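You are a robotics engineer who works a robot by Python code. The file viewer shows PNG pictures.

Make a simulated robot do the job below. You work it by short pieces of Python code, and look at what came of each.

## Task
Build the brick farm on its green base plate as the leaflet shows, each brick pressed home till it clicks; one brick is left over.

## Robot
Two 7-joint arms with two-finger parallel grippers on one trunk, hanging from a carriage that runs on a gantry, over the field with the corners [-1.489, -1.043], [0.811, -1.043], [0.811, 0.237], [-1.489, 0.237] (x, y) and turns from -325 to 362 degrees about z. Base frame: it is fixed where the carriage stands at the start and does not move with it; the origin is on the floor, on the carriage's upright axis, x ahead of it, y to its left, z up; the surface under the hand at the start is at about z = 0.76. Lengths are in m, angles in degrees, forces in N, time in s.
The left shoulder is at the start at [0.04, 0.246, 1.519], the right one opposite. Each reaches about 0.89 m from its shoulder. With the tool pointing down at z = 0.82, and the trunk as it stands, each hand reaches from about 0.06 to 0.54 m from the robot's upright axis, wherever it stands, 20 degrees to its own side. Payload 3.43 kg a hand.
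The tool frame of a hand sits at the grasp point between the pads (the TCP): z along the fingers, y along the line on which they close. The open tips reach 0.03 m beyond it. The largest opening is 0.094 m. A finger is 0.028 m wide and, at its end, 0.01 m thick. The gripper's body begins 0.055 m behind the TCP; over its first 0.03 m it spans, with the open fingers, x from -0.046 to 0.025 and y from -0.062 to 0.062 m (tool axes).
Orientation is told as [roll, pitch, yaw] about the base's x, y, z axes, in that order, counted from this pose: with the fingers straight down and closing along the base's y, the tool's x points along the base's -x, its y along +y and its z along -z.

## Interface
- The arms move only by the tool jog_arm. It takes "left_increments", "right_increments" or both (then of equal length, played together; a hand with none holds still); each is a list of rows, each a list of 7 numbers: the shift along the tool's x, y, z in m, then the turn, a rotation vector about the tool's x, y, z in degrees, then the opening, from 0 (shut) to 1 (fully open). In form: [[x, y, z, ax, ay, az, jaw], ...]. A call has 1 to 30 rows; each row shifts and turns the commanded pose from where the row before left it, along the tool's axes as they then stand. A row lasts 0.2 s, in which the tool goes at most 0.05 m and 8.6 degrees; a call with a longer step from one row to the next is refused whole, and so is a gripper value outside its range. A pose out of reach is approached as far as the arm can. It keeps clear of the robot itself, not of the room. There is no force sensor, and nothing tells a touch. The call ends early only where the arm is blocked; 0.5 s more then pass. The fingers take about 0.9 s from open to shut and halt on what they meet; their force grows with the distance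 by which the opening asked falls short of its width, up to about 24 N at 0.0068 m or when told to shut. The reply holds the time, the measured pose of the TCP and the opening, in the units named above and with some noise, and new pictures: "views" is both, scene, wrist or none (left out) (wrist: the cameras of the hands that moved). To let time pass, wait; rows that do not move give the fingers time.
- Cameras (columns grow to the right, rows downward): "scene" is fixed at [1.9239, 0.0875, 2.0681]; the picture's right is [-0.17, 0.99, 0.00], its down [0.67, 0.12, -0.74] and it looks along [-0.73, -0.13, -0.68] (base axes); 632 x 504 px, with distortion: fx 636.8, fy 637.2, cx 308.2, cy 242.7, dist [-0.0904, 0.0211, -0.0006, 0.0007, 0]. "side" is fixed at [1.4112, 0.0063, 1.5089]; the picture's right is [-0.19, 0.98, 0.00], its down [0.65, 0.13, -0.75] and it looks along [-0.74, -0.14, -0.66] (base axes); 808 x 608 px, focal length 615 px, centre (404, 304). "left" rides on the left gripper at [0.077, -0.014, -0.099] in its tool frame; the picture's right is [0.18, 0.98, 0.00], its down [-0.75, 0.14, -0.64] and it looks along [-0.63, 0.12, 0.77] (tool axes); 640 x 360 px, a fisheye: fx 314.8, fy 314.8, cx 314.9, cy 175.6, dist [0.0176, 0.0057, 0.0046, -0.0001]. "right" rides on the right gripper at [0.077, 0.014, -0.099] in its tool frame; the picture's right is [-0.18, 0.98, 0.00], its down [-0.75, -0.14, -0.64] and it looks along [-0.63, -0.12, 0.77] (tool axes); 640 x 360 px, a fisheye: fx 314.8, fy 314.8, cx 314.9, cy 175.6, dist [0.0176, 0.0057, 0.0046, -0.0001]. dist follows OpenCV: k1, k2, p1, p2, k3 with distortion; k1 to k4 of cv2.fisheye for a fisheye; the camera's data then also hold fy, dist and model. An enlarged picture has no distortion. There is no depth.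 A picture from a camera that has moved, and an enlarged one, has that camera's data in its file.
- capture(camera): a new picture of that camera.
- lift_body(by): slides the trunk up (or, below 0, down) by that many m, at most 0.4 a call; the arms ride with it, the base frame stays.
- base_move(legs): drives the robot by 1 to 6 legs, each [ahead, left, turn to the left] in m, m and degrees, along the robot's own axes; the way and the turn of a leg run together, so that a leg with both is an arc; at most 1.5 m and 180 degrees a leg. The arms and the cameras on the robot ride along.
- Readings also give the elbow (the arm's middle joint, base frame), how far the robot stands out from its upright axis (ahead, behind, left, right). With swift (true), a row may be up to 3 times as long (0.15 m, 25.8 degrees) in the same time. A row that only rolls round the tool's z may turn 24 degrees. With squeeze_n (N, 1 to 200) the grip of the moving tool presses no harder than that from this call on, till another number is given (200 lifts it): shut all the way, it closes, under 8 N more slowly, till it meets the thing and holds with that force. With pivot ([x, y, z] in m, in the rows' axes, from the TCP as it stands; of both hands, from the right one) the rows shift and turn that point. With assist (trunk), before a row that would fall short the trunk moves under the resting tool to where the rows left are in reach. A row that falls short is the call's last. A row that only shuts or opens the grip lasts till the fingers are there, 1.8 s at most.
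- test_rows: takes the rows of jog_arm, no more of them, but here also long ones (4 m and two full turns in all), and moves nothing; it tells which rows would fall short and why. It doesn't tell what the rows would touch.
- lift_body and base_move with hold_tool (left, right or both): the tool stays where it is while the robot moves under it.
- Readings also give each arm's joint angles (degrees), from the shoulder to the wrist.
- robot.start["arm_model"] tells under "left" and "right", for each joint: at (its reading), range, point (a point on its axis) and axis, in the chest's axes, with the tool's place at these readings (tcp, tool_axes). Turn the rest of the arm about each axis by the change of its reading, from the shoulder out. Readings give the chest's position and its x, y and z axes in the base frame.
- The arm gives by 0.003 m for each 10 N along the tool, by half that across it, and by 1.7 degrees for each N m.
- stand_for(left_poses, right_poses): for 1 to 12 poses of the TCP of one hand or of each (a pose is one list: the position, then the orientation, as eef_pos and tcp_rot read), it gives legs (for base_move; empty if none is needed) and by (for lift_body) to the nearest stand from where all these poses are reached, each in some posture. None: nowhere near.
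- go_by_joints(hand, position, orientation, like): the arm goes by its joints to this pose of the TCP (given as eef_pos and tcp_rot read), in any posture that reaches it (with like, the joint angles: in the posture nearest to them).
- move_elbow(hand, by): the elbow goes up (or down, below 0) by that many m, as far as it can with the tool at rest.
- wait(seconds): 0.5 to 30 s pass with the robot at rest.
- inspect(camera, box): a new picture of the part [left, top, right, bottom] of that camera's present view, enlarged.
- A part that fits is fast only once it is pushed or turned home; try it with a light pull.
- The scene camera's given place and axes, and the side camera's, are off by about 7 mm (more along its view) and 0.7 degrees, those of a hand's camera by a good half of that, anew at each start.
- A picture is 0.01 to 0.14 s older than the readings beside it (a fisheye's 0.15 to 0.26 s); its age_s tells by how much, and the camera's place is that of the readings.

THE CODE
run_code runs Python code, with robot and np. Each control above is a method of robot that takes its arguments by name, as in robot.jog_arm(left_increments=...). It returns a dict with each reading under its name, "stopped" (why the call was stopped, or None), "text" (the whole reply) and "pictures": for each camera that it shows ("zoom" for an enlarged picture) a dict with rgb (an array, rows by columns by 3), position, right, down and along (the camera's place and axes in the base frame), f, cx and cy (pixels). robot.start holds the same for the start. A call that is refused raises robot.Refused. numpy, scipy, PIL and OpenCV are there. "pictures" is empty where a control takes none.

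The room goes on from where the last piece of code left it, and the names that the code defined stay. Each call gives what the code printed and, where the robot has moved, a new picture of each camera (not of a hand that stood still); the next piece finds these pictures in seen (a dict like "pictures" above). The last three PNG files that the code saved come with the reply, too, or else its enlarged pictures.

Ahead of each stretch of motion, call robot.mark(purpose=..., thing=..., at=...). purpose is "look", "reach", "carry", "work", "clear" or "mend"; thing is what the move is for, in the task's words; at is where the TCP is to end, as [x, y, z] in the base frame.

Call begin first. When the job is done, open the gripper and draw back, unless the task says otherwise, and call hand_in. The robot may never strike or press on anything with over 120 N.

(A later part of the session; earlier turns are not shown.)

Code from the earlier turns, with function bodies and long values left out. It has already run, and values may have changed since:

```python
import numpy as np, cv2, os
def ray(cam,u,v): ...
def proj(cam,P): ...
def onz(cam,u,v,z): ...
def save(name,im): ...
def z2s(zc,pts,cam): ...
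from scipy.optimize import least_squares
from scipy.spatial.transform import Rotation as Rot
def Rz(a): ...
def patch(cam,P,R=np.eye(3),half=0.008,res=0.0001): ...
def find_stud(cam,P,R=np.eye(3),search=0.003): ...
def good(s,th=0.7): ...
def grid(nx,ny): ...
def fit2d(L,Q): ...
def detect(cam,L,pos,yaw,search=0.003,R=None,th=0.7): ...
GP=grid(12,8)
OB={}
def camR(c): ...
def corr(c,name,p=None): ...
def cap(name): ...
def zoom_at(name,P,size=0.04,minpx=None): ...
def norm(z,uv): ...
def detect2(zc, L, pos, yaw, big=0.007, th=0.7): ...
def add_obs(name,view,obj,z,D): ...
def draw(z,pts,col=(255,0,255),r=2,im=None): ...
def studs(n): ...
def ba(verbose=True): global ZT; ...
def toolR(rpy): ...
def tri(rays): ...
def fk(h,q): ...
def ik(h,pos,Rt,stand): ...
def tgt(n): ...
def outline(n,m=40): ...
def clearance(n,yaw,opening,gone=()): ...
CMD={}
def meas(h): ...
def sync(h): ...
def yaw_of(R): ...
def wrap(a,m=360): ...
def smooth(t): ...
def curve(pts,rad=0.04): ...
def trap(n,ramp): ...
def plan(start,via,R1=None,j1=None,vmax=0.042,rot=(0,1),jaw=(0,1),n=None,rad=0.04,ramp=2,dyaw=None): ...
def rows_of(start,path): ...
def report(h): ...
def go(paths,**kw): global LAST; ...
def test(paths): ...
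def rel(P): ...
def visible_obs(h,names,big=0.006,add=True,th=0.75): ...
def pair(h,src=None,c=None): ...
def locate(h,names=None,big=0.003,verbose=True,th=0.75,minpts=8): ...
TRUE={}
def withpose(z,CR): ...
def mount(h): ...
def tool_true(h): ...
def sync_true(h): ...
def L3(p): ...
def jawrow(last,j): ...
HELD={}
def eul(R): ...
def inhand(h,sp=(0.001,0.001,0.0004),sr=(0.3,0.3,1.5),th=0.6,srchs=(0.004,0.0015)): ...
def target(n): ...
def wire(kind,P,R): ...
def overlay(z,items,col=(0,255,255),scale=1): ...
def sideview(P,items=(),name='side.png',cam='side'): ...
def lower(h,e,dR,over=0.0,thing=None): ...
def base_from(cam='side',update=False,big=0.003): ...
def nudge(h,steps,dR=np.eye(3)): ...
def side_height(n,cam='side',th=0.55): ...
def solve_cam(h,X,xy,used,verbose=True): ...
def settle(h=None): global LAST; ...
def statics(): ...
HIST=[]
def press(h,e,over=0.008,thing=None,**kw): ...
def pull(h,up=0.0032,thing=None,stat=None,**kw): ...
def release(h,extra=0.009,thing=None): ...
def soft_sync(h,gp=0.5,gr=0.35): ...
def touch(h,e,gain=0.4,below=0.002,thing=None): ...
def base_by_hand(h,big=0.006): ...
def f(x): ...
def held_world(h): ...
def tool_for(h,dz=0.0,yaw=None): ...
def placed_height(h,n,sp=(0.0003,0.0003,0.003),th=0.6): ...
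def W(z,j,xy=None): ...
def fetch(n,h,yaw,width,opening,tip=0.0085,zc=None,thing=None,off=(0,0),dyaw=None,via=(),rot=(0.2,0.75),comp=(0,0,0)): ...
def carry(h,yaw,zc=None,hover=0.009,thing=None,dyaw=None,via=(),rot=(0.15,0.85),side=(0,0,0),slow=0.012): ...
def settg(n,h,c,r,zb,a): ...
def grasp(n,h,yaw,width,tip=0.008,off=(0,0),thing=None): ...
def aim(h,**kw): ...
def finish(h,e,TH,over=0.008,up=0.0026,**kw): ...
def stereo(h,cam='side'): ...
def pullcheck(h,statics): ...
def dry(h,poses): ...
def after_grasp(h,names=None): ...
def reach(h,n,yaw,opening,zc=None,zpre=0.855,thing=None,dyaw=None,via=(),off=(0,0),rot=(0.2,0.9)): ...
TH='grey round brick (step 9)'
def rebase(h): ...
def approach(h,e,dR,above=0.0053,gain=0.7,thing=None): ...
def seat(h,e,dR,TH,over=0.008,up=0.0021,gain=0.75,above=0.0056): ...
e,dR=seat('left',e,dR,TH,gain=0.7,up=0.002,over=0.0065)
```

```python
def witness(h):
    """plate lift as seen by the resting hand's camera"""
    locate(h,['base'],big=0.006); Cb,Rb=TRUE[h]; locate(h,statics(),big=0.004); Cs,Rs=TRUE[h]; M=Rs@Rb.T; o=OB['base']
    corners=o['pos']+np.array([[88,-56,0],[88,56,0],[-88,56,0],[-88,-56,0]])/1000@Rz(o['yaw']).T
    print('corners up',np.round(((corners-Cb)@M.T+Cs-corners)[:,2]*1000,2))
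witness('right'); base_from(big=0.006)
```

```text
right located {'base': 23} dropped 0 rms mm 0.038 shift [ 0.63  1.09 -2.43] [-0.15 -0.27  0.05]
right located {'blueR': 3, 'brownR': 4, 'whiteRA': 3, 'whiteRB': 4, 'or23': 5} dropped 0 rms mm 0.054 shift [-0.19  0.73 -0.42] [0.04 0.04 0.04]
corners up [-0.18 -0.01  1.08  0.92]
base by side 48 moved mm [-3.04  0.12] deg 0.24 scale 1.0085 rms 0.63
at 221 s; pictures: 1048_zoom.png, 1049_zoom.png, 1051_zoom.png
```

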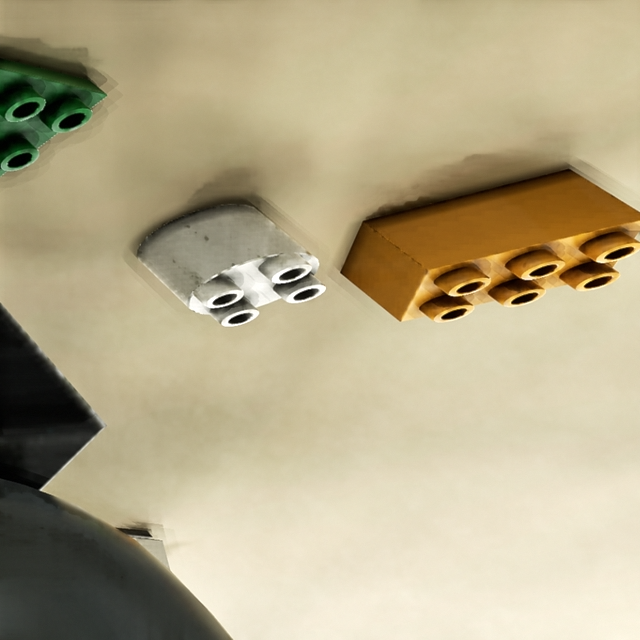

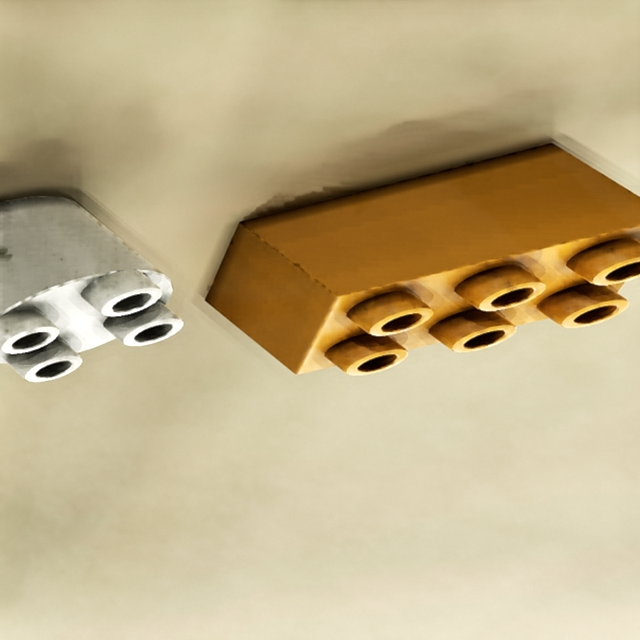

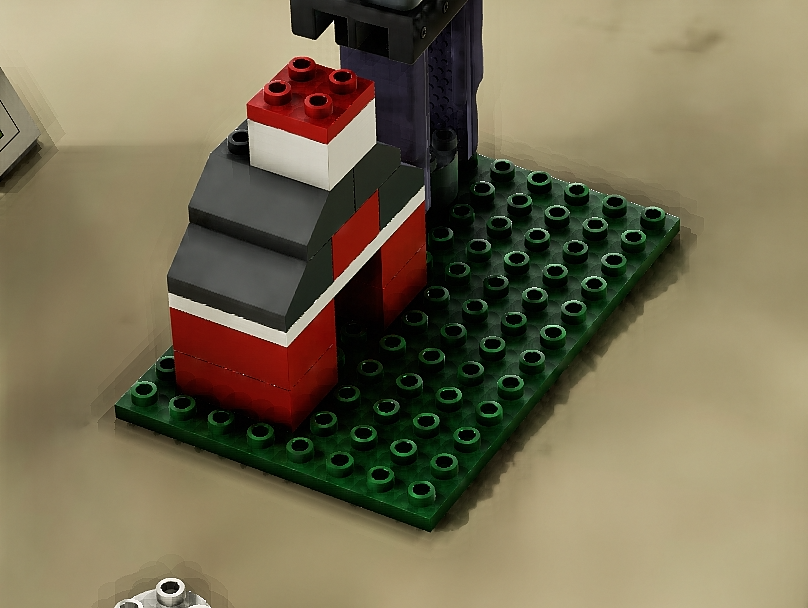

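```python
release('left',thing=TH)
reach('left','greyRB',OB['greyRB']['yaw']-180,0.046,zc=0.95,thing='grey round brick (step 10)',rot=(0.4,0.9))
TH='white round brick (step 9)'
base_by_hand('right'); soft_sync('right',0.3,0.3)
grasp('whiteRA','right',OB['whiteRA']['yaw']-180,0.032,tip=0.008,thing=TH); after_grasp('right')
base_from(update=False,big=0.005)
carry('right',-18,hover=0.009,thing=TH); settle(); e,dR=aim('right'); rebase('right'); soft_sync('right',0.3,0.3)
```

```text
left t 221.8 pos [ 0.4158 -0.2124  0.8027] rot [-0.1, 0.1, -104.3] w 0.0407 meas-cmd mm [-1.1  0.1 -1.6] deg [-0.13 -0.02  0.08] q [47.9, -16.7, -108.6, 38.0, -54.9, -20.5, 129.5]
20 rows every row is in reach yaw -104.4 -> -79.6
left t 226.3 pos [ 0.9388 -0.2312  0.8558] rot [-0.1, 0.1, -79.9] w 0.0456 meas-cmd mm [0.5 0.1 0.8] deg [ 0.08  0.12 -0.26] q [53.3, 58.0, -100.2, 80.9, -45.7, -12.1, 118.9]
right located {'blueR': 3, 'brownR': 4, 'whiteRA': 3, 'whiteRB': 4, 'or23': 5} dropped 0 rms mm 0.03 shift [-0.14  1.   -0.53] [0.03 0.04 0.04]
base by right 23 moved mm [-2.04  0.2 ] deg -0.0 scale 1.0013 rms 0.1
right true-cmd mm [-0.7   0.29  1.85] deg [-0.04 -0.16 -0.07]
right t 228.2 pos [ 0.3304 -0.0577  0.7974] rot [0.1, -0.1, -82.0] w 0.0303 meas-cmd mm [ 1.  -2.2 -0.6] deg [-0.09 -0.11 -0.09] q [31.8, 41.7, -99.5, 99.3, -38.5, -46.9, 121.1]
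right located {'brownR': 4, 'base': 12} dropped 0 rms mm 0.033 shift [-0.66  0.41  0.09] [ 0.05  0.04 -0.02]
true-cmd [ 0.54 -1.22 -0.45] [-0.11 -0.11 -0.12]
in hand whiteRA 4 p mm [ 1.34 -0.05 13.85] change [0.02 0.33 0.01] [-0.02 -0.07  0.31] up in tool [-0.05  0.08] rms 0.499
base by side 51 moved mm [-0.03 -0.05] deg 0.02 scale 1.0003 rms 0.09
15 rows every row is in reach yaw -81.9 -> -17.7
right t 232.2 pos [ 0.416  -0.2137  0.83  ] rot [-0.1, -0.1, -18.0] w 0.0303 meas-cmd mm [-0.2 -1.3 -1.8] deg [-0.19  0.01 -0.32] q [51.5, 21.8, -102.8, 80.6, -55.4, -30.4, 72.2]
right located {'base': 34} dropped 0 rms mm 0.035 shift [-0.46 -0.37  1.13] [0.04 0.1  0.05]
in hand whiteRA 4 p mm [ 1.34 -0.08 13.98] change [ 0.   -0.03  0.13] [-0.05 -0.17 -0.26] up in tool [0.12 0.03] rms 0.09
true-cmd [-0.38 -0.33 -0.89] | to go mm [ 0.38  0.38 -7.97] deg [ 0.16  0.19 -0.1 ]
right true-cmd mm [-0.38 -0.33 -0.89] deg [-0.16 -0.02 -0.16]
at 233 s; pictures: scene, right, left, side, held.png
```

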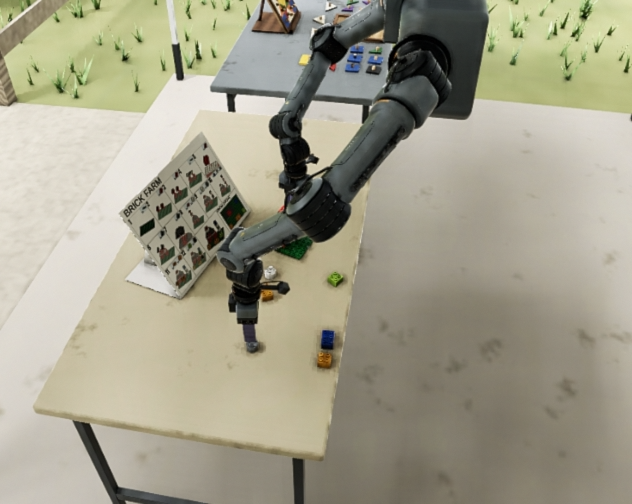

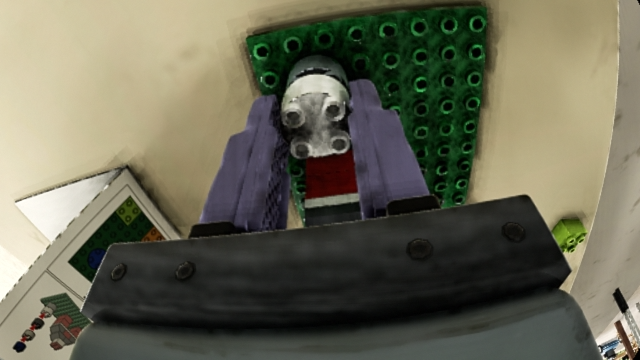

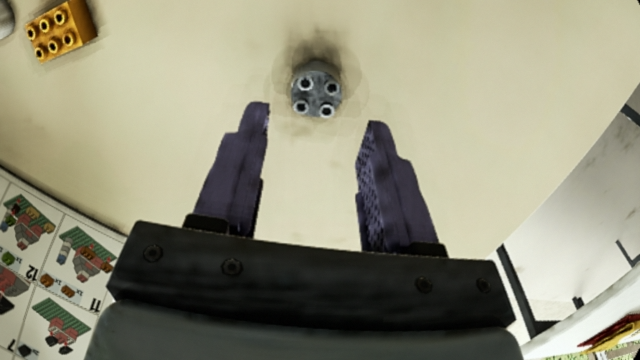

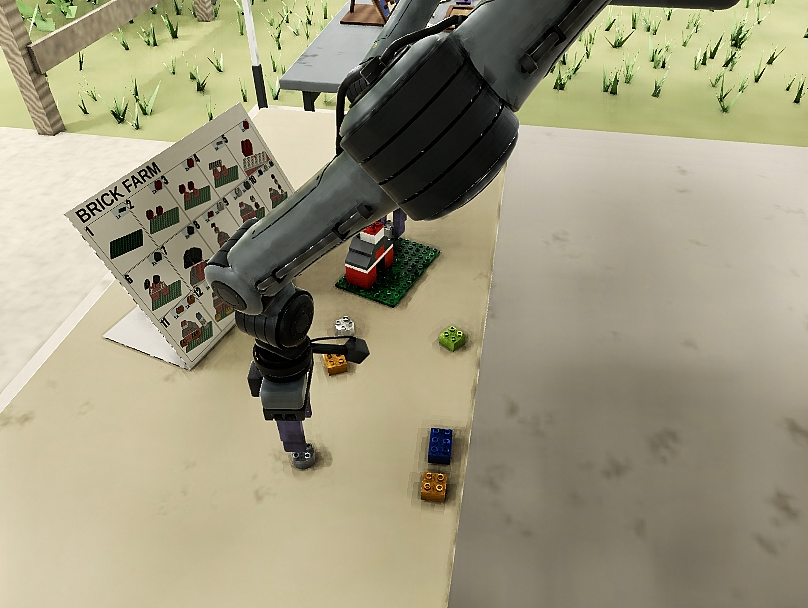

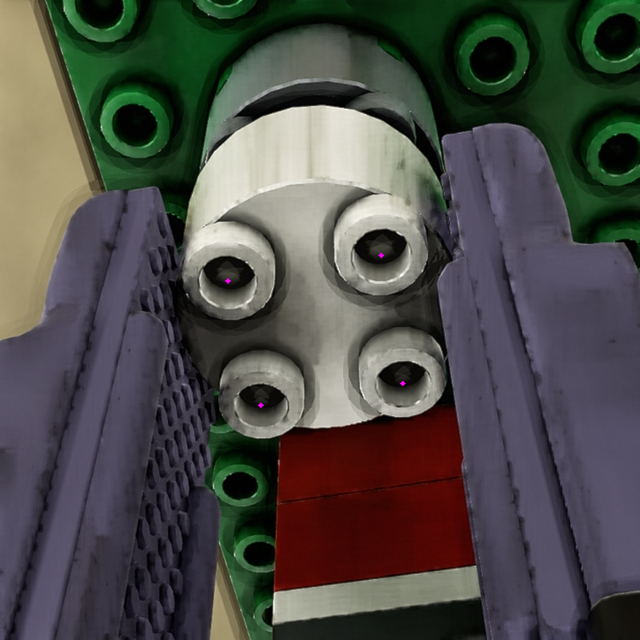

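```python
e,dR=seat('right',e,dR,TH,gain=0.6,up=0.003,over=0.0065)
```

```text
right t 233.2 pos [ 0.4165 -0.2139  0.8283] rot [-0.1, -0.1, -18.0] w 0.0303 meas-cmd mm [ 0.2 -1.6 -0.9] deg [-0.14  0.01 -0.27] q [51.3, 21.7, -102.9, 80.2, -55.0, -30.3, 71.9]
right located {'base': 34} dropped 0 rms mm 0.041 shift [ 0.57 -0.23  0.74] [0.03 0.13 0.04]
in hand whiteRA 4 p mm [ 1.33 -0.07 13.95] change [-0.01  0.01 -0.03] [-0.03 -0.12 -0.25] up in tool [ 0.24 -0.01] rms 0.075
true-cmd [-0.49 -0.36 -0.37] | to go mm [ 0.37  0.27 -5.89] deg [ 0.13  0.31 -0.35]
commanded [ 0.23  0.23 -2.37] got [ 0.01  0.12 -2.08]
right t 235.0 pos [ 0.4159 -0.2127  0.8222] rot [0.0, -0.1, -17.9] w 0.0303 meas-cmd mm [-0.4 -0.4  5.4] deg [-0.04 -0.02 -0.17] q [50.7, 21.2, -103.0, 78.8, -54.3, -30.1, 71.0]
right located {'base': 33} dropped 0 rms mm 0.041 shift [0.4  0.39 0.1 ] [ 0.09  0.01 -0.28]
in hand whiteRA 4 p mm [ 1.32 -0.07 13.94] change [-0.02  0.01 -0.04] [-0.04 -0.11 -0.26] up in tool [ 0.23 -0.01] rms 0.09
true-cmd [-0.18 -0.1   6.17] | to go mm [ 0.06  0.   -0.06] deg [ 0.09  0.25 -0.14]
right t 236.4 pos [ 0.4151 -0.2136  0.8253] rot [-0.1, 0.1, -17.9] w 0.0303 meas-cmd mm [-1.2 -1.3 -1. ] deg [-0.08  0.2  -0.17] q [50.9, 21.4, -102.8, 79.5, -54.9, -30.4, 71.4]
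right located {'base': 33} dropped 0 rms mm 0.041 shift [ 0.39  1.44 -3.34] [-0.12 -0.65 -0.18]
in hand whiteRA 4 p mm [ 1.32 -0.07 13.93] change [-0.02  0.01 -0.05] [-0.05 -0.09 -0.21] up in tool [ 0.2  -0.02] rms 0.076
true-cmd [-0.74  0.02 -3.14] | to go mm [ 0.48 -0.09 -0.23] deg [ 0.16  0.86 -0.09]
right located {'lime': 3} dropped 0 rms mm 0.024 shift [ 0.51  0.23 -0.31] [-0.02  0.03  0.01]
tool true-cmd [-1.64 -0.84 -0.9 ] plate under tool moved [-0.9  -0.86  2.24] corners up [0.5  0.27 2.36 2.59]
gap change under pull mm 0.18
at 237 s; pictures: scene, right, side, held.png
```

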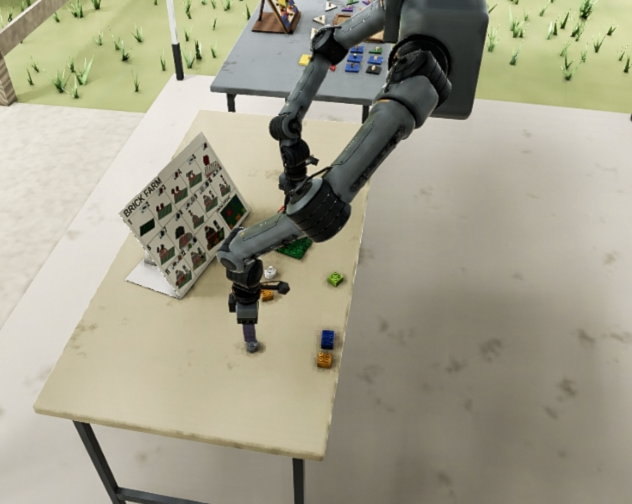

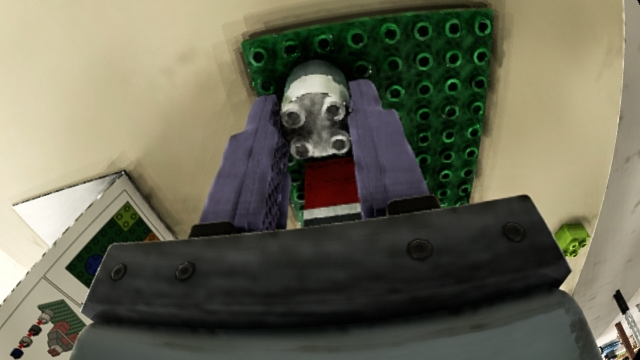

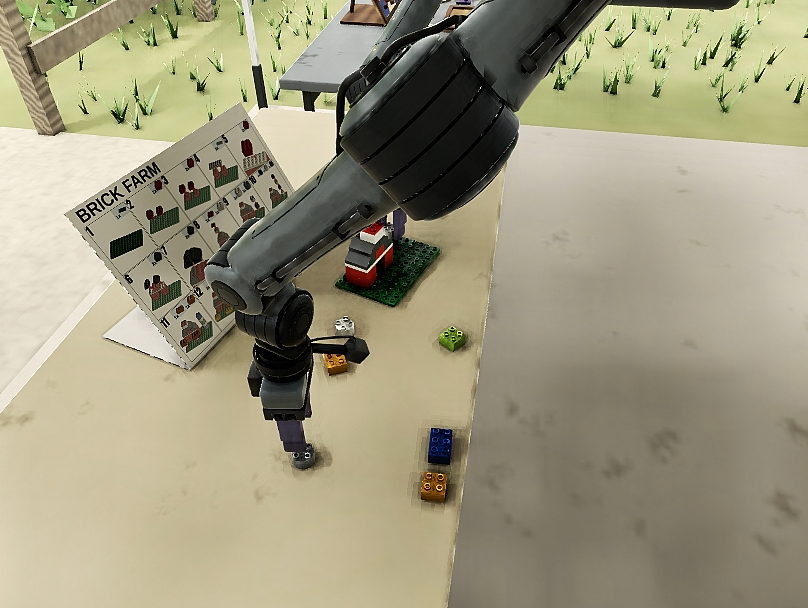

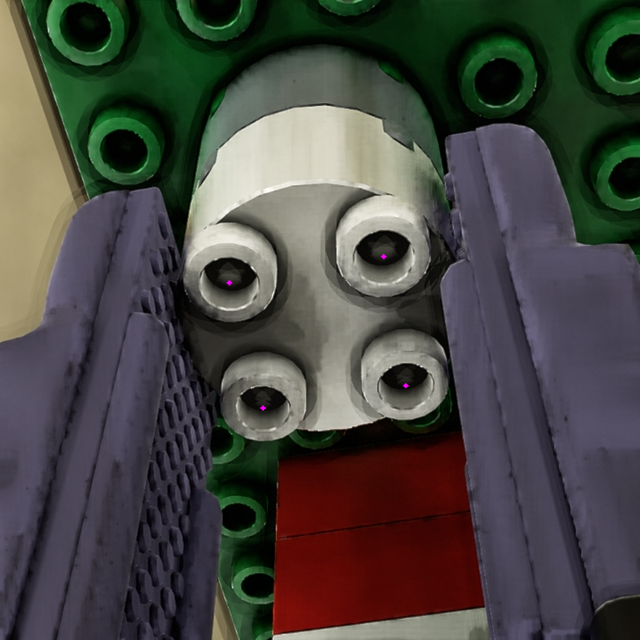

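```python
release('right',thing=TH); settle(); locate('right',['base'],big=0.005); placed_height('right','whiteRA')
reach('right','blueR',OB['blueR']['yaw']-90,0.046,thing='blue round brick (step 10)')
base_from(update=True,big=0.005)
TH='grey round brick (step 10)'
locate('left',statics(),big=0.004); soft_sync('left',0.3,0.3)
grasp('greyRB','left',OB['greyRB']['yaw']-180,0.032,tip=0.008,thing=TH); after_grasp('left')
carry('left',-108,hover=0.009,thing=TH,zc=0.95,rot=(0.15,0.65)); settle(); e,dR=aim('left'); rebase('left'); e,dR=aim('left'); soft_sync('left',0.3,0.3)
```

```text
right t 237.9 pos [ 0.4171 -0.2138  0.8237] rot [0.1, -0.2, -17.8] w 0.0414 meas-cmd mm [ 0.8 -1.5  0.2] deg [ 0.02 -0.14 -0.07] q [50.7, 21.1, -102.8, 78.9, -54.6, -30.2, 71.1]
right located {'base': 30} dropped 0 rms mm 0.048 shift [-0.03  1.15  0.83] [ 0.12  0.09 -0.17]
whiteRA 4 studs; off its seat mm [ 0.14 -0.04 -0.13] deg [-0.   -0.44  0.11]
14 rows every row is in reach yaw -17.7 -> 19.8
right t 241.7 pos [ 0.0333 -0.0934  0.8539] rot [0.2, 0.1, 19.7] w 0.0454 meas-cmd mm [-0.6 -0.8 -1.1] deg [ 0.15  0.16 -0.1 ] q [53.4, 75.4, -118.5, 97.1, -26.6, -15.0, -3.7]
base by side 51 moved mm [ 0.96 -0.59] deg 0.24 scale 1.0003 rms 0.09
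left located {'or23': 6, 'greyRB': 4} dropped 0 rms mm 0.024 shift [-0.63  0.86 -0.33] [-0.01 -0.01  0.12]
left true-cmd mm [-0.02 -0.19  1.49] deg [-0.03  0.19 -0.21]
left t 243.6 pos [ 0.9379 -0.2322  0.7983] rot [0.3, 0.2, -79.9] w 0.03 meas-cmd mm [-0.4 -0.9  0.3] deg [ 0.25 -0.26 -0.26] q [47.7, 50.1, -100.5, 67.9, -40.1, -9.4, 115.4]
left located {} dropped 0 rms mm None shift [0. 0. 0.] [0. 0. 0.]
true-cmd [ 1.21 -2.13  1.32] [ 0.16 -0.3  -0.4 ]
in hand greyRB 4 p mm [ 0.22 -0.09 15.57] change [-2.06  0.82 -0.05] [-0.01 -0.04  0.13] up in tool [0.14 0.32] rms 0.046
22 rows every row is in reach yaw -79.6 -> -107.9
left t 248.9 pos [ 0.4167 -0.2153  0.8517] rot [0.5, 0.2, -107.9] w 0.0306 meas-cmd mm [ 1.3 -1.9 -1.1] deg [ 0.   -0.19  0.  ] q [54.3, -12.4, -107.8, 52.5, -61.6, -22.1, 136.1]
left located {'base': 56} dropped 0 rms mm 0.056 shift [-2.18  2.02 -0.92] [0.01 0.06 0.05]
in hand greyRB 4 p mm [ 0.21 -0.18 15.5 ] change [-0.01 -0.09 -0.08] [-0.01 -0.08 -2.62] up in tool [0.24 0.3 ] rms 0.043
true-cmd [ 1.86 -1.98 -0.  ] | to go mm [-1.8   1.94 -9.07] deg [ 0.02  0.1  -2.7 ]
left located {'base': 56} dropped 0 rms mm 0.056 shift [-2.18  2.02 -0.92] [0.01 0.06 0.05]
in hand greyRB 4 p mm [ 0.2  -0.18 15.52] change [-0.01  0.    0.02] [-0.03 -0.07 -0.08] up in tool [0.3  0.27] rms 0.041
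true-cmd [ 1.86 -1.98 -0.  ] | to go mm [-1.8   1.95 -9.05] deg [ 0.1   0.11 -2.77]
left true-cmd mm [ 1.86 -1.98 -0.  ] deg [ 0.07 -0.11  0.08]
at 249 s; pictures: scene, right, left, side, held.png
```

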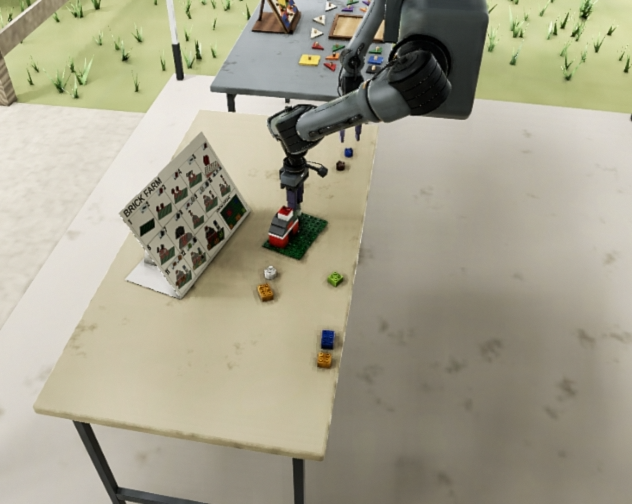

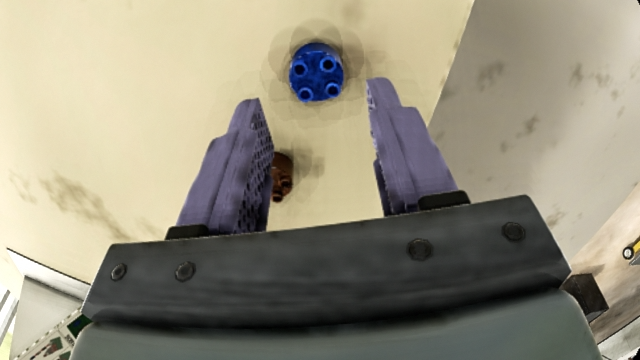

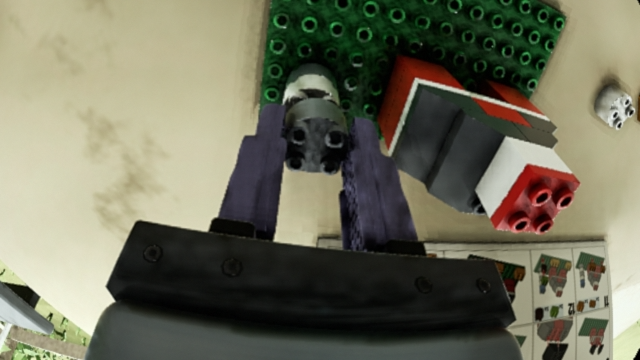

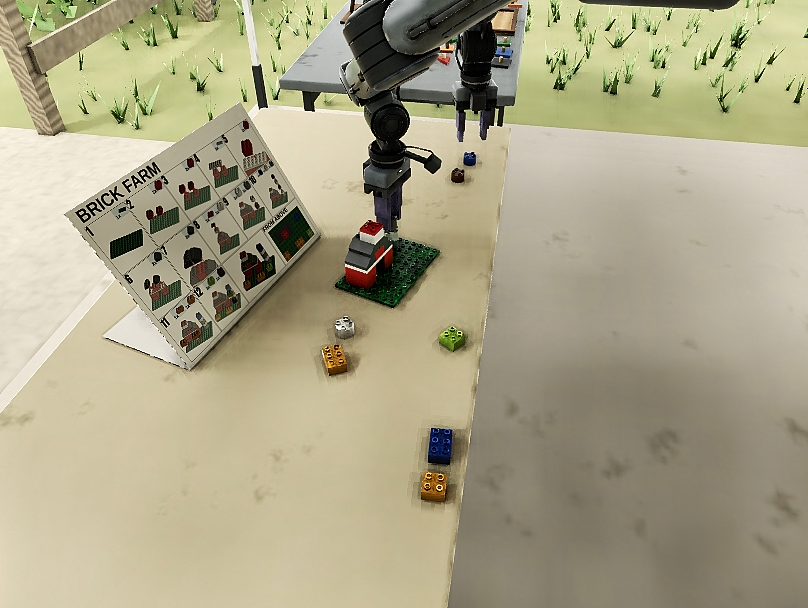

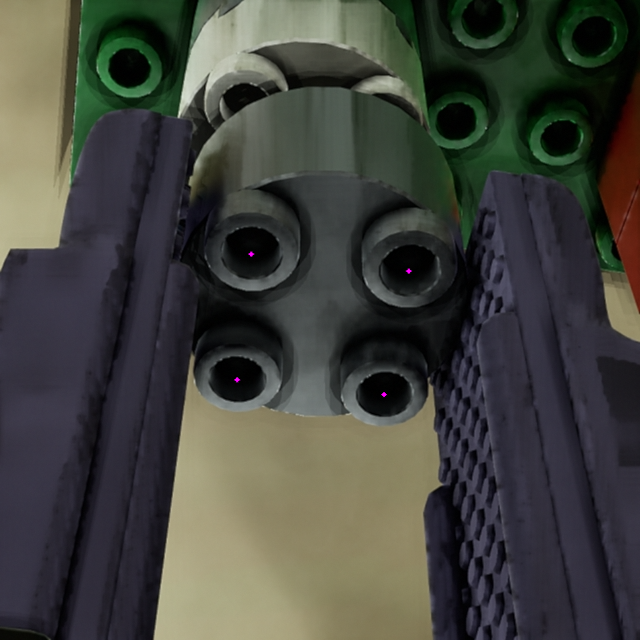

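```python
H=HELD['left']; inhand('left',sp=(0.003,0.001,0.005),sr=(0.3,0.3,1.5)); stereo('left'); print(np.round((tgt('greyRB')-held_world('left')[0])*1000,2))
```

```text
in hand greyRB 4 p mm [ 0.03 -0.15 15.75] change [-0.17  0.03  0.24] [-0.03 -0.08 -0.01] up in tool [0.38 0.23] rms 0.035
stereo minus estimate, tool axes mm [[0.77, -0.02, -0.92]]
[-1.77  2.12 -8.82]
at 249 s; pictures: held.png
```

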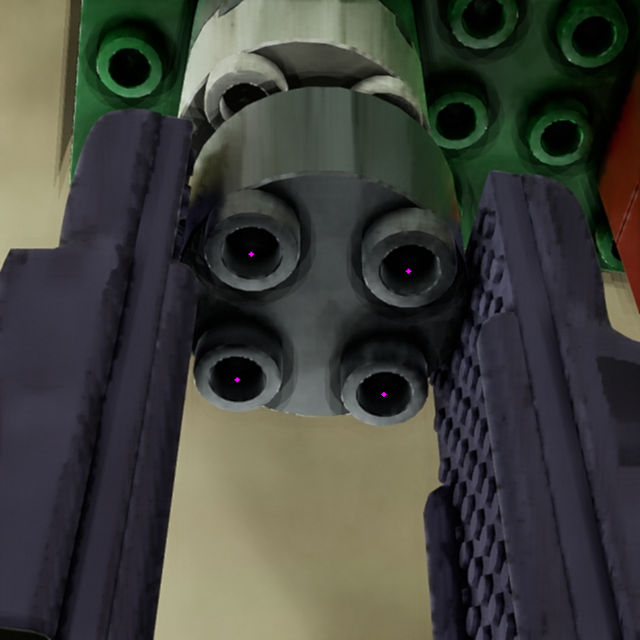

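```python
H['p']=np.array([0.00047,-0.00017,0.01516]); rebase('left'); e,dR=aim('left')
e,dR=seat('left',e,dR,TH,gain=0.7,up=0.002,over=0.0065)
```

```text
left located {'base': 56} dropped 0 rms mm 0.055 shift [-2.19  2.   -0.92] [0.02 0.06 0.05]
in hand greyRB 4 p mm [ 0.44 -0.19 15.14] change [-0.03 -0.02 -0.02] [-0.01 -0.03 -0.03] up in tool [0.41 0.22] rms 0.049
true-cmd [ 1.3  -1.4  -0.01] | to go mm [-1.86  1.73 -9.42] deg [ 0.21  0.13 -2.81]
left t 250.1 pos [ 0.4154 -0.2135  0.848 ] rot [0.5, 0.2, -110.5] w 0.0306 meas-cmd mm [ 0.7 -0.7 -0.9] deg [-0.03 -0.15  0.19] q [54.1, -13.1, -108.7, 51.6, -61.0, -21.6, 133.6]
left located {'base': 56} dropped 0 rms mm 0.062 shift [-1.89  0.83 -0.49] [ 0.13  0.13 -0.08]
in hand greyRB 4 p mm [ 0.44 -0.19 15.15] change [-0.03 -0.02 -0.01] [-0.01 -0.03 -0.03] up in tool [0.41 0.22] rms 0.054
true-cmd [ 0.4  -0.08  0.17] | to go mm [ 0.33 -0.79 -5.78] deg [ 0.24  0.1  -0.12]
commanded [-1.3   1.21 -3.82] got [-2.19  2.52 -3.64]
left t 251.2 pos [ 0.4142 -0.214   0.8456] rot [0.6, 0.3, -110.5] w 0.0306 meas-cmd mm [-0.6 -0.8 -0.1] deg [ 0.03 -0.28  0.19] q [53.8, -13.5, -108.9, 50.6, -60.7, -21.4, 133.1]
left located {'base': 54} dropped 0 rms mm 0.053 shift [-1.75  0.84 -1.14] [ 0.12  0.14 -0.09]
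in hand greyRB 4 p mm [ 0.44 -0.18 15.15] change [-0.03 -0.01 -0.01] [-0.01 -0.03 -0.04] up in tool [0.41 0.22] rms 0.054
true-cmd [ 0.12 -0.48  0.89] | to go mm [ 0.4  -0.   -3.22] deg [ 0.18  0.25 -0.13]
commanded [ 0.17 -0.39 -3.28] got [-0.07 -0.78 -2.55]
left t 252.8 pos [ 0.4147 -0.2149  0.8417] rot [0.6, 0.3, -110.5] w 0.0308 meas-cmd mm [-0.1 -1.7  5.8] deg [ 0.03 -0.28  0.19] q [53.3, -14.1, -109.0, 48.9, -60.2, -21.0, 132.1]
left located {'base': 55} dropped 0 rms mm 0.056 shift [-0.34  2.74 -1.67] [0.06 0.06 0.07]
in hand greyRB 4 p mm [ 0.44 -0.12 14.41] change [-0.03  0.05 -0.75] [-0.01  0.01 -0.07] up in tool [0.38 0.23] rms 0.037
true-cmd [ 0.07 -1.09  6.5 ] | to go mm [0.39 0.61 0.16] deg [ 0.09  0.3  -0.12]
left t 254.5 pos [ 0.4131 -0.213   0.8424] rot [0.4, 0.2, -110.4] w 0.0304 meas-cmd mm [-1.7  0.2 -1.8] deg [ 0.01 -0.06  0.29] q [53.3, -13.6, -108.8, 49.8, -60.2, -21.4, 132.3]
left located {'base': 54} dropped 0 rms mm 0.054 shift [-1.83  1.42 -0.56] [ 0.04 -0.04 -0.03]
in hand greyRB 4 p mm [ 0.44 -0.14 14.41] change [-0.03  0.03 -0.75] [-0.01 -0.   -0.1 ] up in tool [0.39 0.22] rms 0.042
true-cmd [ 0.17 -0.94 -1.66] | to go mm [0.33 0.49 0.06] deg [ 0.24  0.23 -0.16]
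left located {'whiteRB': 2} dropped 0 rms mm 0.025 shift [-0.86  1.38 -1.56] [0.02 0.03 0.03]
tool true-cmd [ 1.1  -1.03 -2.61] plate under tool moved [ 0.93 -0.09 -0.95] corners up [-1.11 -1.19 -0.98 -0.91]
gap change under pull mm 0.1
at 255 s; pictures: scene, left, side, held.png
```

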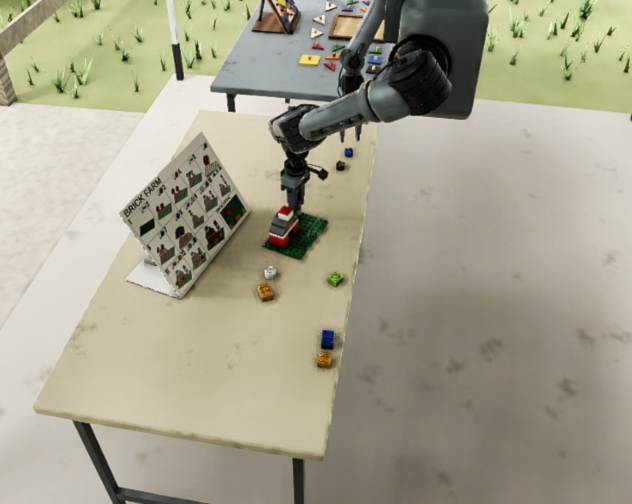

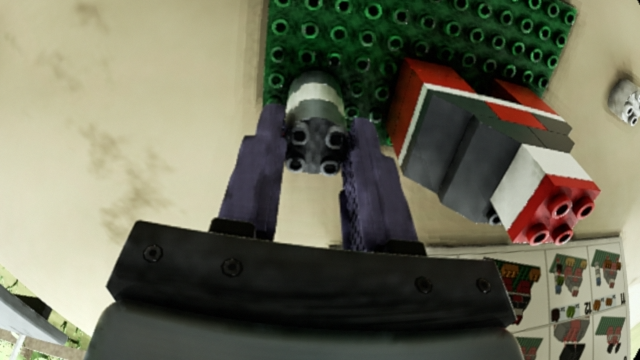

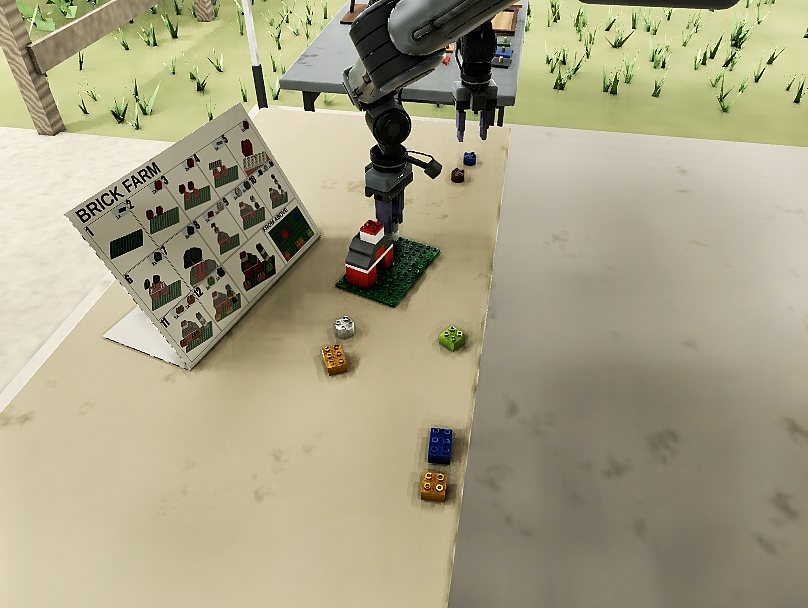

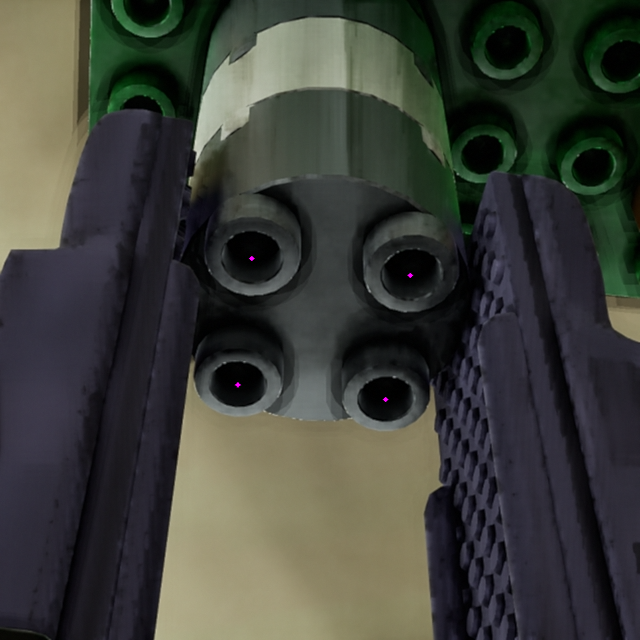

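```python
def side_tilt(cam='side'):
    cap(cam); o=OB['base']; z=corr(zoom_at(cam,o['pos'],0.11),cam); D=detect2(z,GP,o['pos'],o['yaw'],0.006,th=0.8)
    l=np.array([d['l'] for d in D]); uv=np.array([d['uv'] for d in D]); Rb=Rz(o['yaw']); piv=np.array([0.096,0,0])
    def f(x):
        P=o['pos']+Rb@(piv+[x[0],x[1],x[5]])+(l-piv)@(Rb@Rot.from_rotvec(x[2:5]).as_matrix()).T
        return np.r_[(proj(z,P)-uv).ravel()/0.2,x[5]/0.0003]
    x=least_squares(f,np.zeros(6),x_scale=0.001,loss='soft_l1').x
    up=x[5]+((np.array([[88,-56,0],[88,56,0],[-88,56,0],[-88,-56,0]])/1000-piv)@Rot.from_rotvec(x[2:5]).as_matrix().T)[:,2]
    print('side:',len(D),'studs; shift',np.round(x[:2]*1000,2),'corners up (barn back, barn front, tree, silo)',np.round(up*1000,2)); return up
side_tilt()
```

```text
side: 51 studs; shift [-0.92  0.67] corners up (barn back, barn front, tree, silo) [0.32 0.29 0.76 0.79]
at 255 s; pictures: 1165_zoom.png
```

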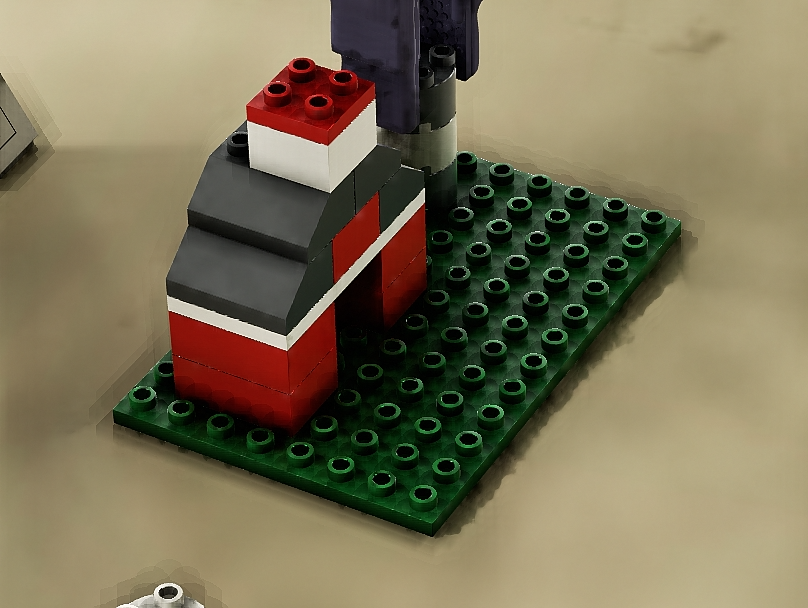

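```python
release('left',thing=TH); settle(); side_tilt(); base_from(update=True,big=0.005); TH='white round brick (step 10)'
fetch('whiteRB','left',OB['whiteRB']['yaw']-180,0.032,0.046,tip=0.008,zc=0.95,thing=TH,rot=(0.3,0.75)); after_grasp('left')
carry('left',-108,hover=0.009,thing=TH,zc=0.95,rot=(0.15,0.65)); settle(); e,dR=aim('left'); rebase('left'); e,dR=aim('left'); soft_sync('left',0.3,0.3); stereo('left')
```

```text
left t 255.8 pos [ 0.4143 -0.2124  0.8411] rot [0.6, 0.2, -110.7] w 0.0404 meas-cmd mm [-0.5  0.8 -1.3] deg [-0.06 -0.25 -0.01] q [53.1, -14.0, -109.0, 49.1, -60.1, -21.3, 131.8]
side: 49 studs; shift [-1.12  0.37] corners up (barn back, barn front, tree, silo) [0.28 0.2  0.24 0.32]
base by side 49 moved mm [-1.17  0.9 ] deg -0.17 scale 1.0008 rms 0.1
15 rows every row is in reach yaw -110.7 -> -131.0
left t 260.5 pos [ 0.6719 -0.2411  0.7957] rot [0.2, 0.1, -131.1] w 0.0303 meas-cmd mm [-1.7 -0.3 -2.3] deg [-0.06 -0.22 -0.1 ] q [56.0, 22.4, -113.6, 72.6, -45.8, -19.7, 97.0]
left located {'or23': 6, 'base': 50} dropped 0 rms mm 0.063 shift [-2.55  2.65 -0.77] [ 0.06 -0.03 -0.04]
true-cmd [-2.39  0.46 -0.5 ] [ 0.04 -0.06 -0.17]
in hand whiteRB 4 p mm [ 1.34  0.   13.81] change [ 0.13 -2.09  0.01] [ 0.   -0.09  1.48] up in tool [0.16 0.02] rms 0.336
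15 rows every row is in reach yaw -131.0 -> -106.5
left t 264.5 pos [ 0.4127 -0.2138  0.8674] rot [0.3, 0.0, -106.8] w 0.0303 meas-cmd mm [-1.2 -0.4 -2.8] deg [-0.23 -0.22 -0.31] q [56.3, -11.9, -107.8, 56.1, -63.2, -21.8, 140.4]
left located {'base': 54} dropped 0 rms mm 0.049 shift [-1.61  3.02  0.17] [0.01 0.05 0.02]
in hand whiteRB 3 p mm [ 1.3  -0.26 13.46] change [-0.04 -0.26 -0.35] [ 0.09  0.09 -1.35] up in tool [0.07 0.1 ] rms 0.065
true-cmd [-0.82 -0.29 -2.09] | to go mm [ 1.04  0.27 -7.26] deg [-0.06  0.07 -1.17]
left located {'base': 54} dropped 0 rms mm 0.049 shift [-1.61  3.01  0.17] [0.01 0.05 0.02]
in hand whiteRB 3 p mm [ 1.27 -0.18 13.48] change [-0.03  0.07  0.02] [ 0.04  0.06 -0.09] up in tool [0.01 0.14] rms 0.051
true-cmd [-0.82 -0.29 -2.09] | to go mm [ 0.99  0.32 -7.24] deg [-0.13  0.04 -1.26]
left true-cmd mm [-0.82 -0.29 -2.09] deg [-0.05 -0.12 -0.18]
stereo minus estimate, tool axes mm [[0.04, 0.0, 0.05]]
at 265 s; pictures: scene, left, side, held.png
```

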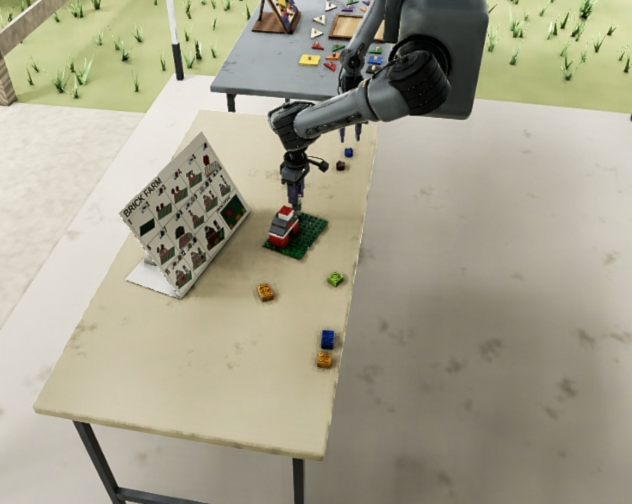

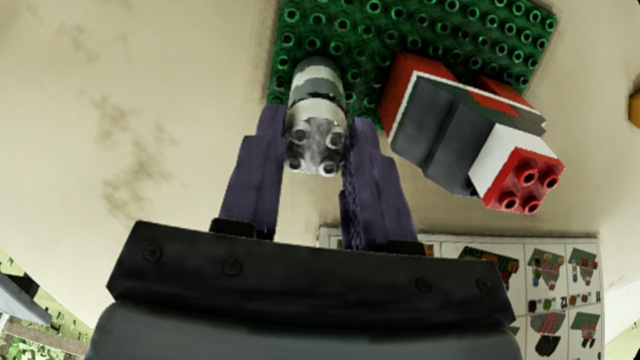

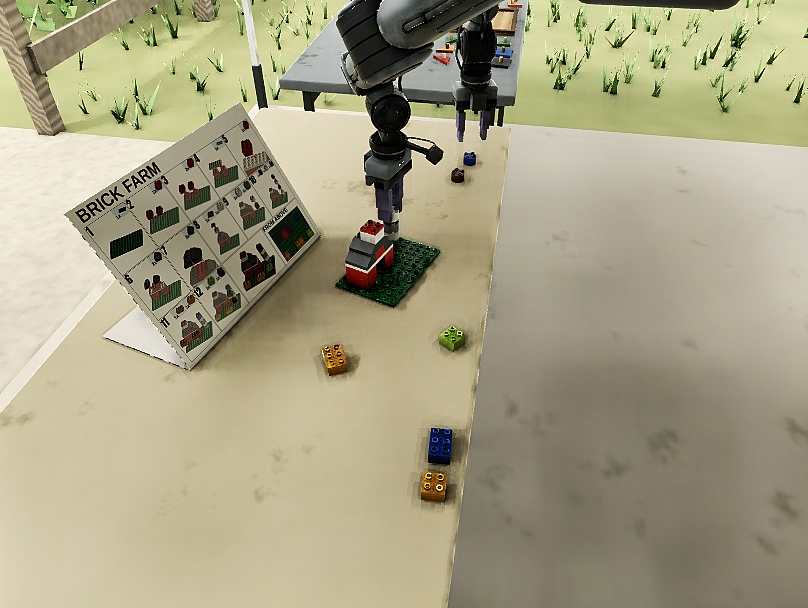

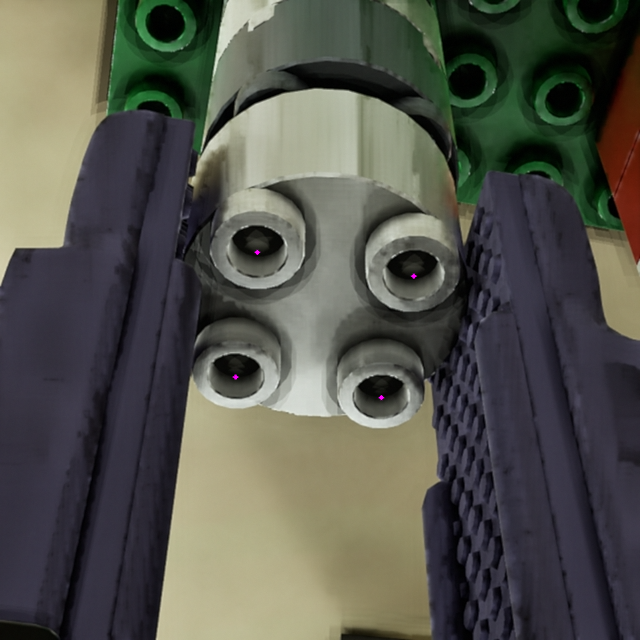

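```python
rebase('left'); e,dR=seat('left',e,dR,TH,gain=0.5,up=0.0026,over=0.0065,above=0.0052); side_tilt()
```

```text
left t 265.6 pos [ 0.4136 -0.2139  0.8665] rot [0.3, 0.0, -107.7] w 0.0303 meas-cmd mm [-0.5 -0.6 -1. ] deg [-0.22 -0.18  0.1 ] q [56.2, -12.1, -108.2, 55.8, -62.9, -21.5, 139.4]
left located {'base': 56} dropped 0 rms mm 0.048 shift [-2.43  2.96 -0.53] [ 0.05 -0.01  0.09]
in hand whiteRB 3 p mm [ 1.24 -0.19 13.5 ] change [-0.03 -0.01  0.02] [0.06 0.06 0.2 ] up in tool [-0.05  0.2 ] rms 0.041
true-cmd [-0.9  -0.36 -0.99] | to go mm [ 0.83  0.35 -5.66] deg [-0.17  0.03 -0.05]
commanded [ 0.49  0.16 -2.04] got [ 0.15 -0.03 -1.58]
left t 266.8 pos [ 0.4131 -0.2143  0.8639] rot [0.3, 0.2, -107.7] w 0.0303 meas-cmd mm [-1.5 -1.2 -0.5] deg [-0.03 -0.24  0.1 ] q [56.0, -12.2, -108.3, 55.5, -62.7, -21.6, 139.1]
left located {'base': 57} dropped 0 rms mm 0.05 shift [-1.71  2.87  0.02] [ 0.05  0.02 -0.08]
in hand whiteRB 4 p mm [ 1.25 -0.27 13.67] change [-0.02 -0.09  0.2 ] [ 0.12 -0.19 -0.52] up in tool [0.2  0.26] rms 0.533
true-cmd [-0.91 -0.17  0.48] | to go mm [ 0.49 -0.04 -3.79] deg [ 0.1  -0.08 -0.6 ]
commanded [ 0.42  0.17 -3.16] got [ 0.35  0.38 -1.87]
left t 268.3 pos [ 0.4136 -0.2146  0.8601] rot [0.5, 0.3, -107.8] w 0.0305 meas-cmd mm [-1.  -1.5  6. ] deg [ 0.   -0.47 -0.  ] q [55.5, -12.8, -108.5, 53.7, -62.3, -21.2, 138.1]
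left located {'base': 56} dropped 0 rms mm 0.052 shift [-0.81  2.13 -0.58] [ 0.01  0.03 -0.09]
in hand whiteRB 4 p mm [ 1.26 -0.24 12.55] change [-0.01 -0.05 -0.92] [ 0.1  -0.21 -0.66] up in tool [0.22 0.24] rms 0.52
true-cmd [-1.01 -0.67  6.1 ] | to go mm [ 0.53  0.42 -0.24] deg [-0.07  0.03 -0.62]
left t 269.7 pos [ 0.4153 -0.2129  0.8616] rot [0.0, 0.1, -107.7] w 0.0306 meas-cmd mm [ 0.7  0.2 -1. ] deg [-0.03  0.07  0.1 ] q [55.6, -11.9, -108.1, 55.5, -62.3, -21.9, 138.6]
left located {'base': 55} dropped 0 rms mm 0.051 shift [-3.92  1.27 -2.72] [-0.09 -0.46 -0.18]
in hand whiteRB 4 p mm [ 1.26 -0.26 12.55] change [-0.01 -0.08 -0.93] [ 0.11 -0.21 -0.6 ] up in tool [0.22 0.25] rms 0.529
true-cmd [-1.13 -0.45 -2.33] | to go mm [ 0.61  0.24 -0.3 ] deg [ 0.12  0.34 -0.65]
left located {} dropped 0 rms mm None shift [0. 0. 0.] [0. 0. 0.]
tool true-cmd [ 2.24 -1.6   0.34] plate under tool moved [ 3.37 -1.15  2.68] corners up [1.45 1.35 2.79 2.89]
gap change under pull mm 0.05
side: 52 studs; shift [-0.01  1.86] corners up (barn back, barn front, tree, silo) [0.38 0.24 2.09 2.24]
at 270 s; pictures: scene, left, side, held.png
```

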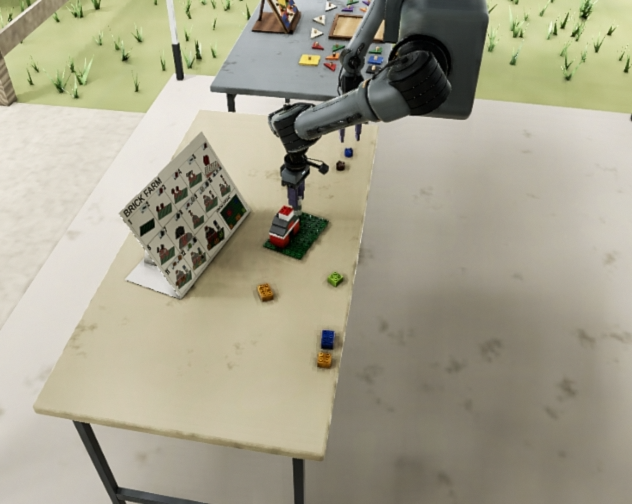

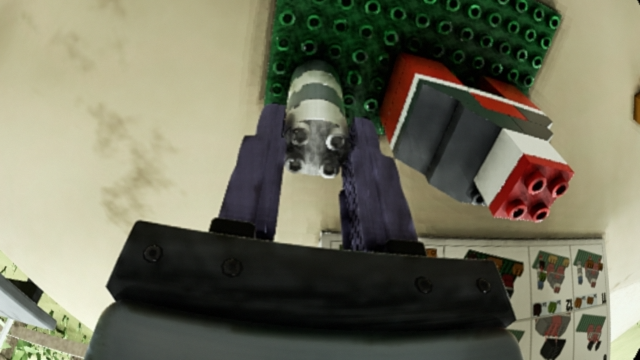

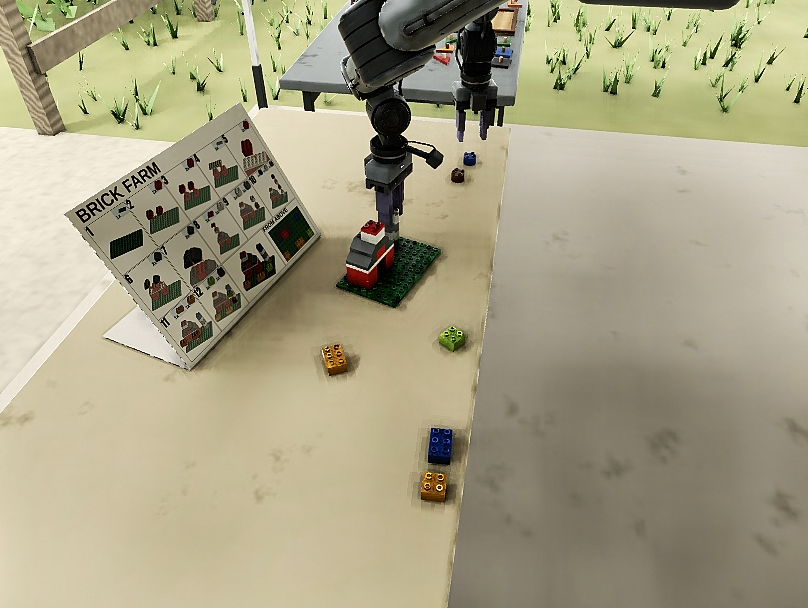

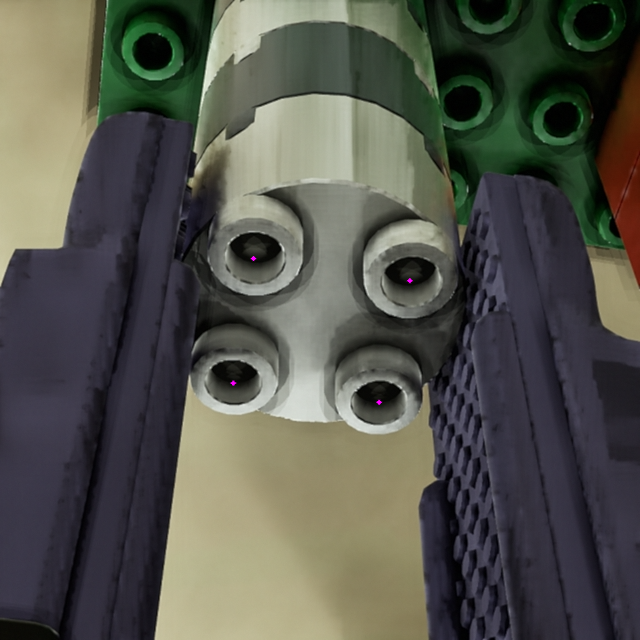

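```python
release('left',thing=TH); settle(); base_from(update=True,big=0.005); locate('left',['base'],big=0.005); placed_height('left','whiteRB',sp=(0.001,0.001,0.0002))
reach('left','or23',OB['or23']['yaw']-180,0.062,zc=0.95,thing='orange 2x3 brick (step 11)',rot=(0.35,0.9),off=(0.003,0))
base_from(big=0.004); side_height('whiteRB'); side_height('whiteRB','scene'); side_height('rplate'); sideview(tgt('greyRB'),[],'s1.png')
```

```text
left t 271.1 pos [ 0.4156 -0.2127  0.8607] rot [0.2, 0.2, -107.6] w 0.0414 meas-cmd mm [1.  0.4 0.5] deg [ 0.   -0.15  0.2 ] q [55.5, -12.1, -108.2, 54.8, -62.2, -21.8, 138.4]
base by side 49 moved mm [0.32 1.25] deg 0.29 scale 1.0005 rms 0.1
left located {'base': 56} dropped 0 rms mm 0.051 shift [-1.72  1.55 -0.16] [0.03 0.01 0.03]
whiteRB 4 studs; off its seat mm [-0.09 -0.75 -0.05] deg [0.05 0.12 0.07]
14 rows every row is in reach yaw -107.8 -> -61.9
left t 275.3 pos [ 0.7454 -0.2353  0.8561] rot [0.2, 0.1, -62.1] w 0.0624 meas-cmd mm [-2.3  0.3  1.1] deg [ 0.18 -0.13 -0.18] q [53.9, 39.7, -99.7, 87.3, -54.6, -25.4, 158.9]
base by side 49 moved mm [-0.02 -0.01] deg -0.01 scale 1.0006 rms 0.09
whiteRB side (stud, high by, aside) mm [(0.0, 0.17, 0.29), (1.0, 0.33, 0.27), (2.0, 0.23, 0.27), (3.0, 0.38, 0.24)]
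whiteRB scene (stud, high by, aside) mm []
rplate side (stud, high by, aside) mm [(0.0, 0.16, 0.1), (1.0, 0.16, 0.08), (2.0, 0.2, 0.03), (3.0, 0.23, 0.1)]
at 275 s; pictures: scene, left, side, held.png, s1.png
```

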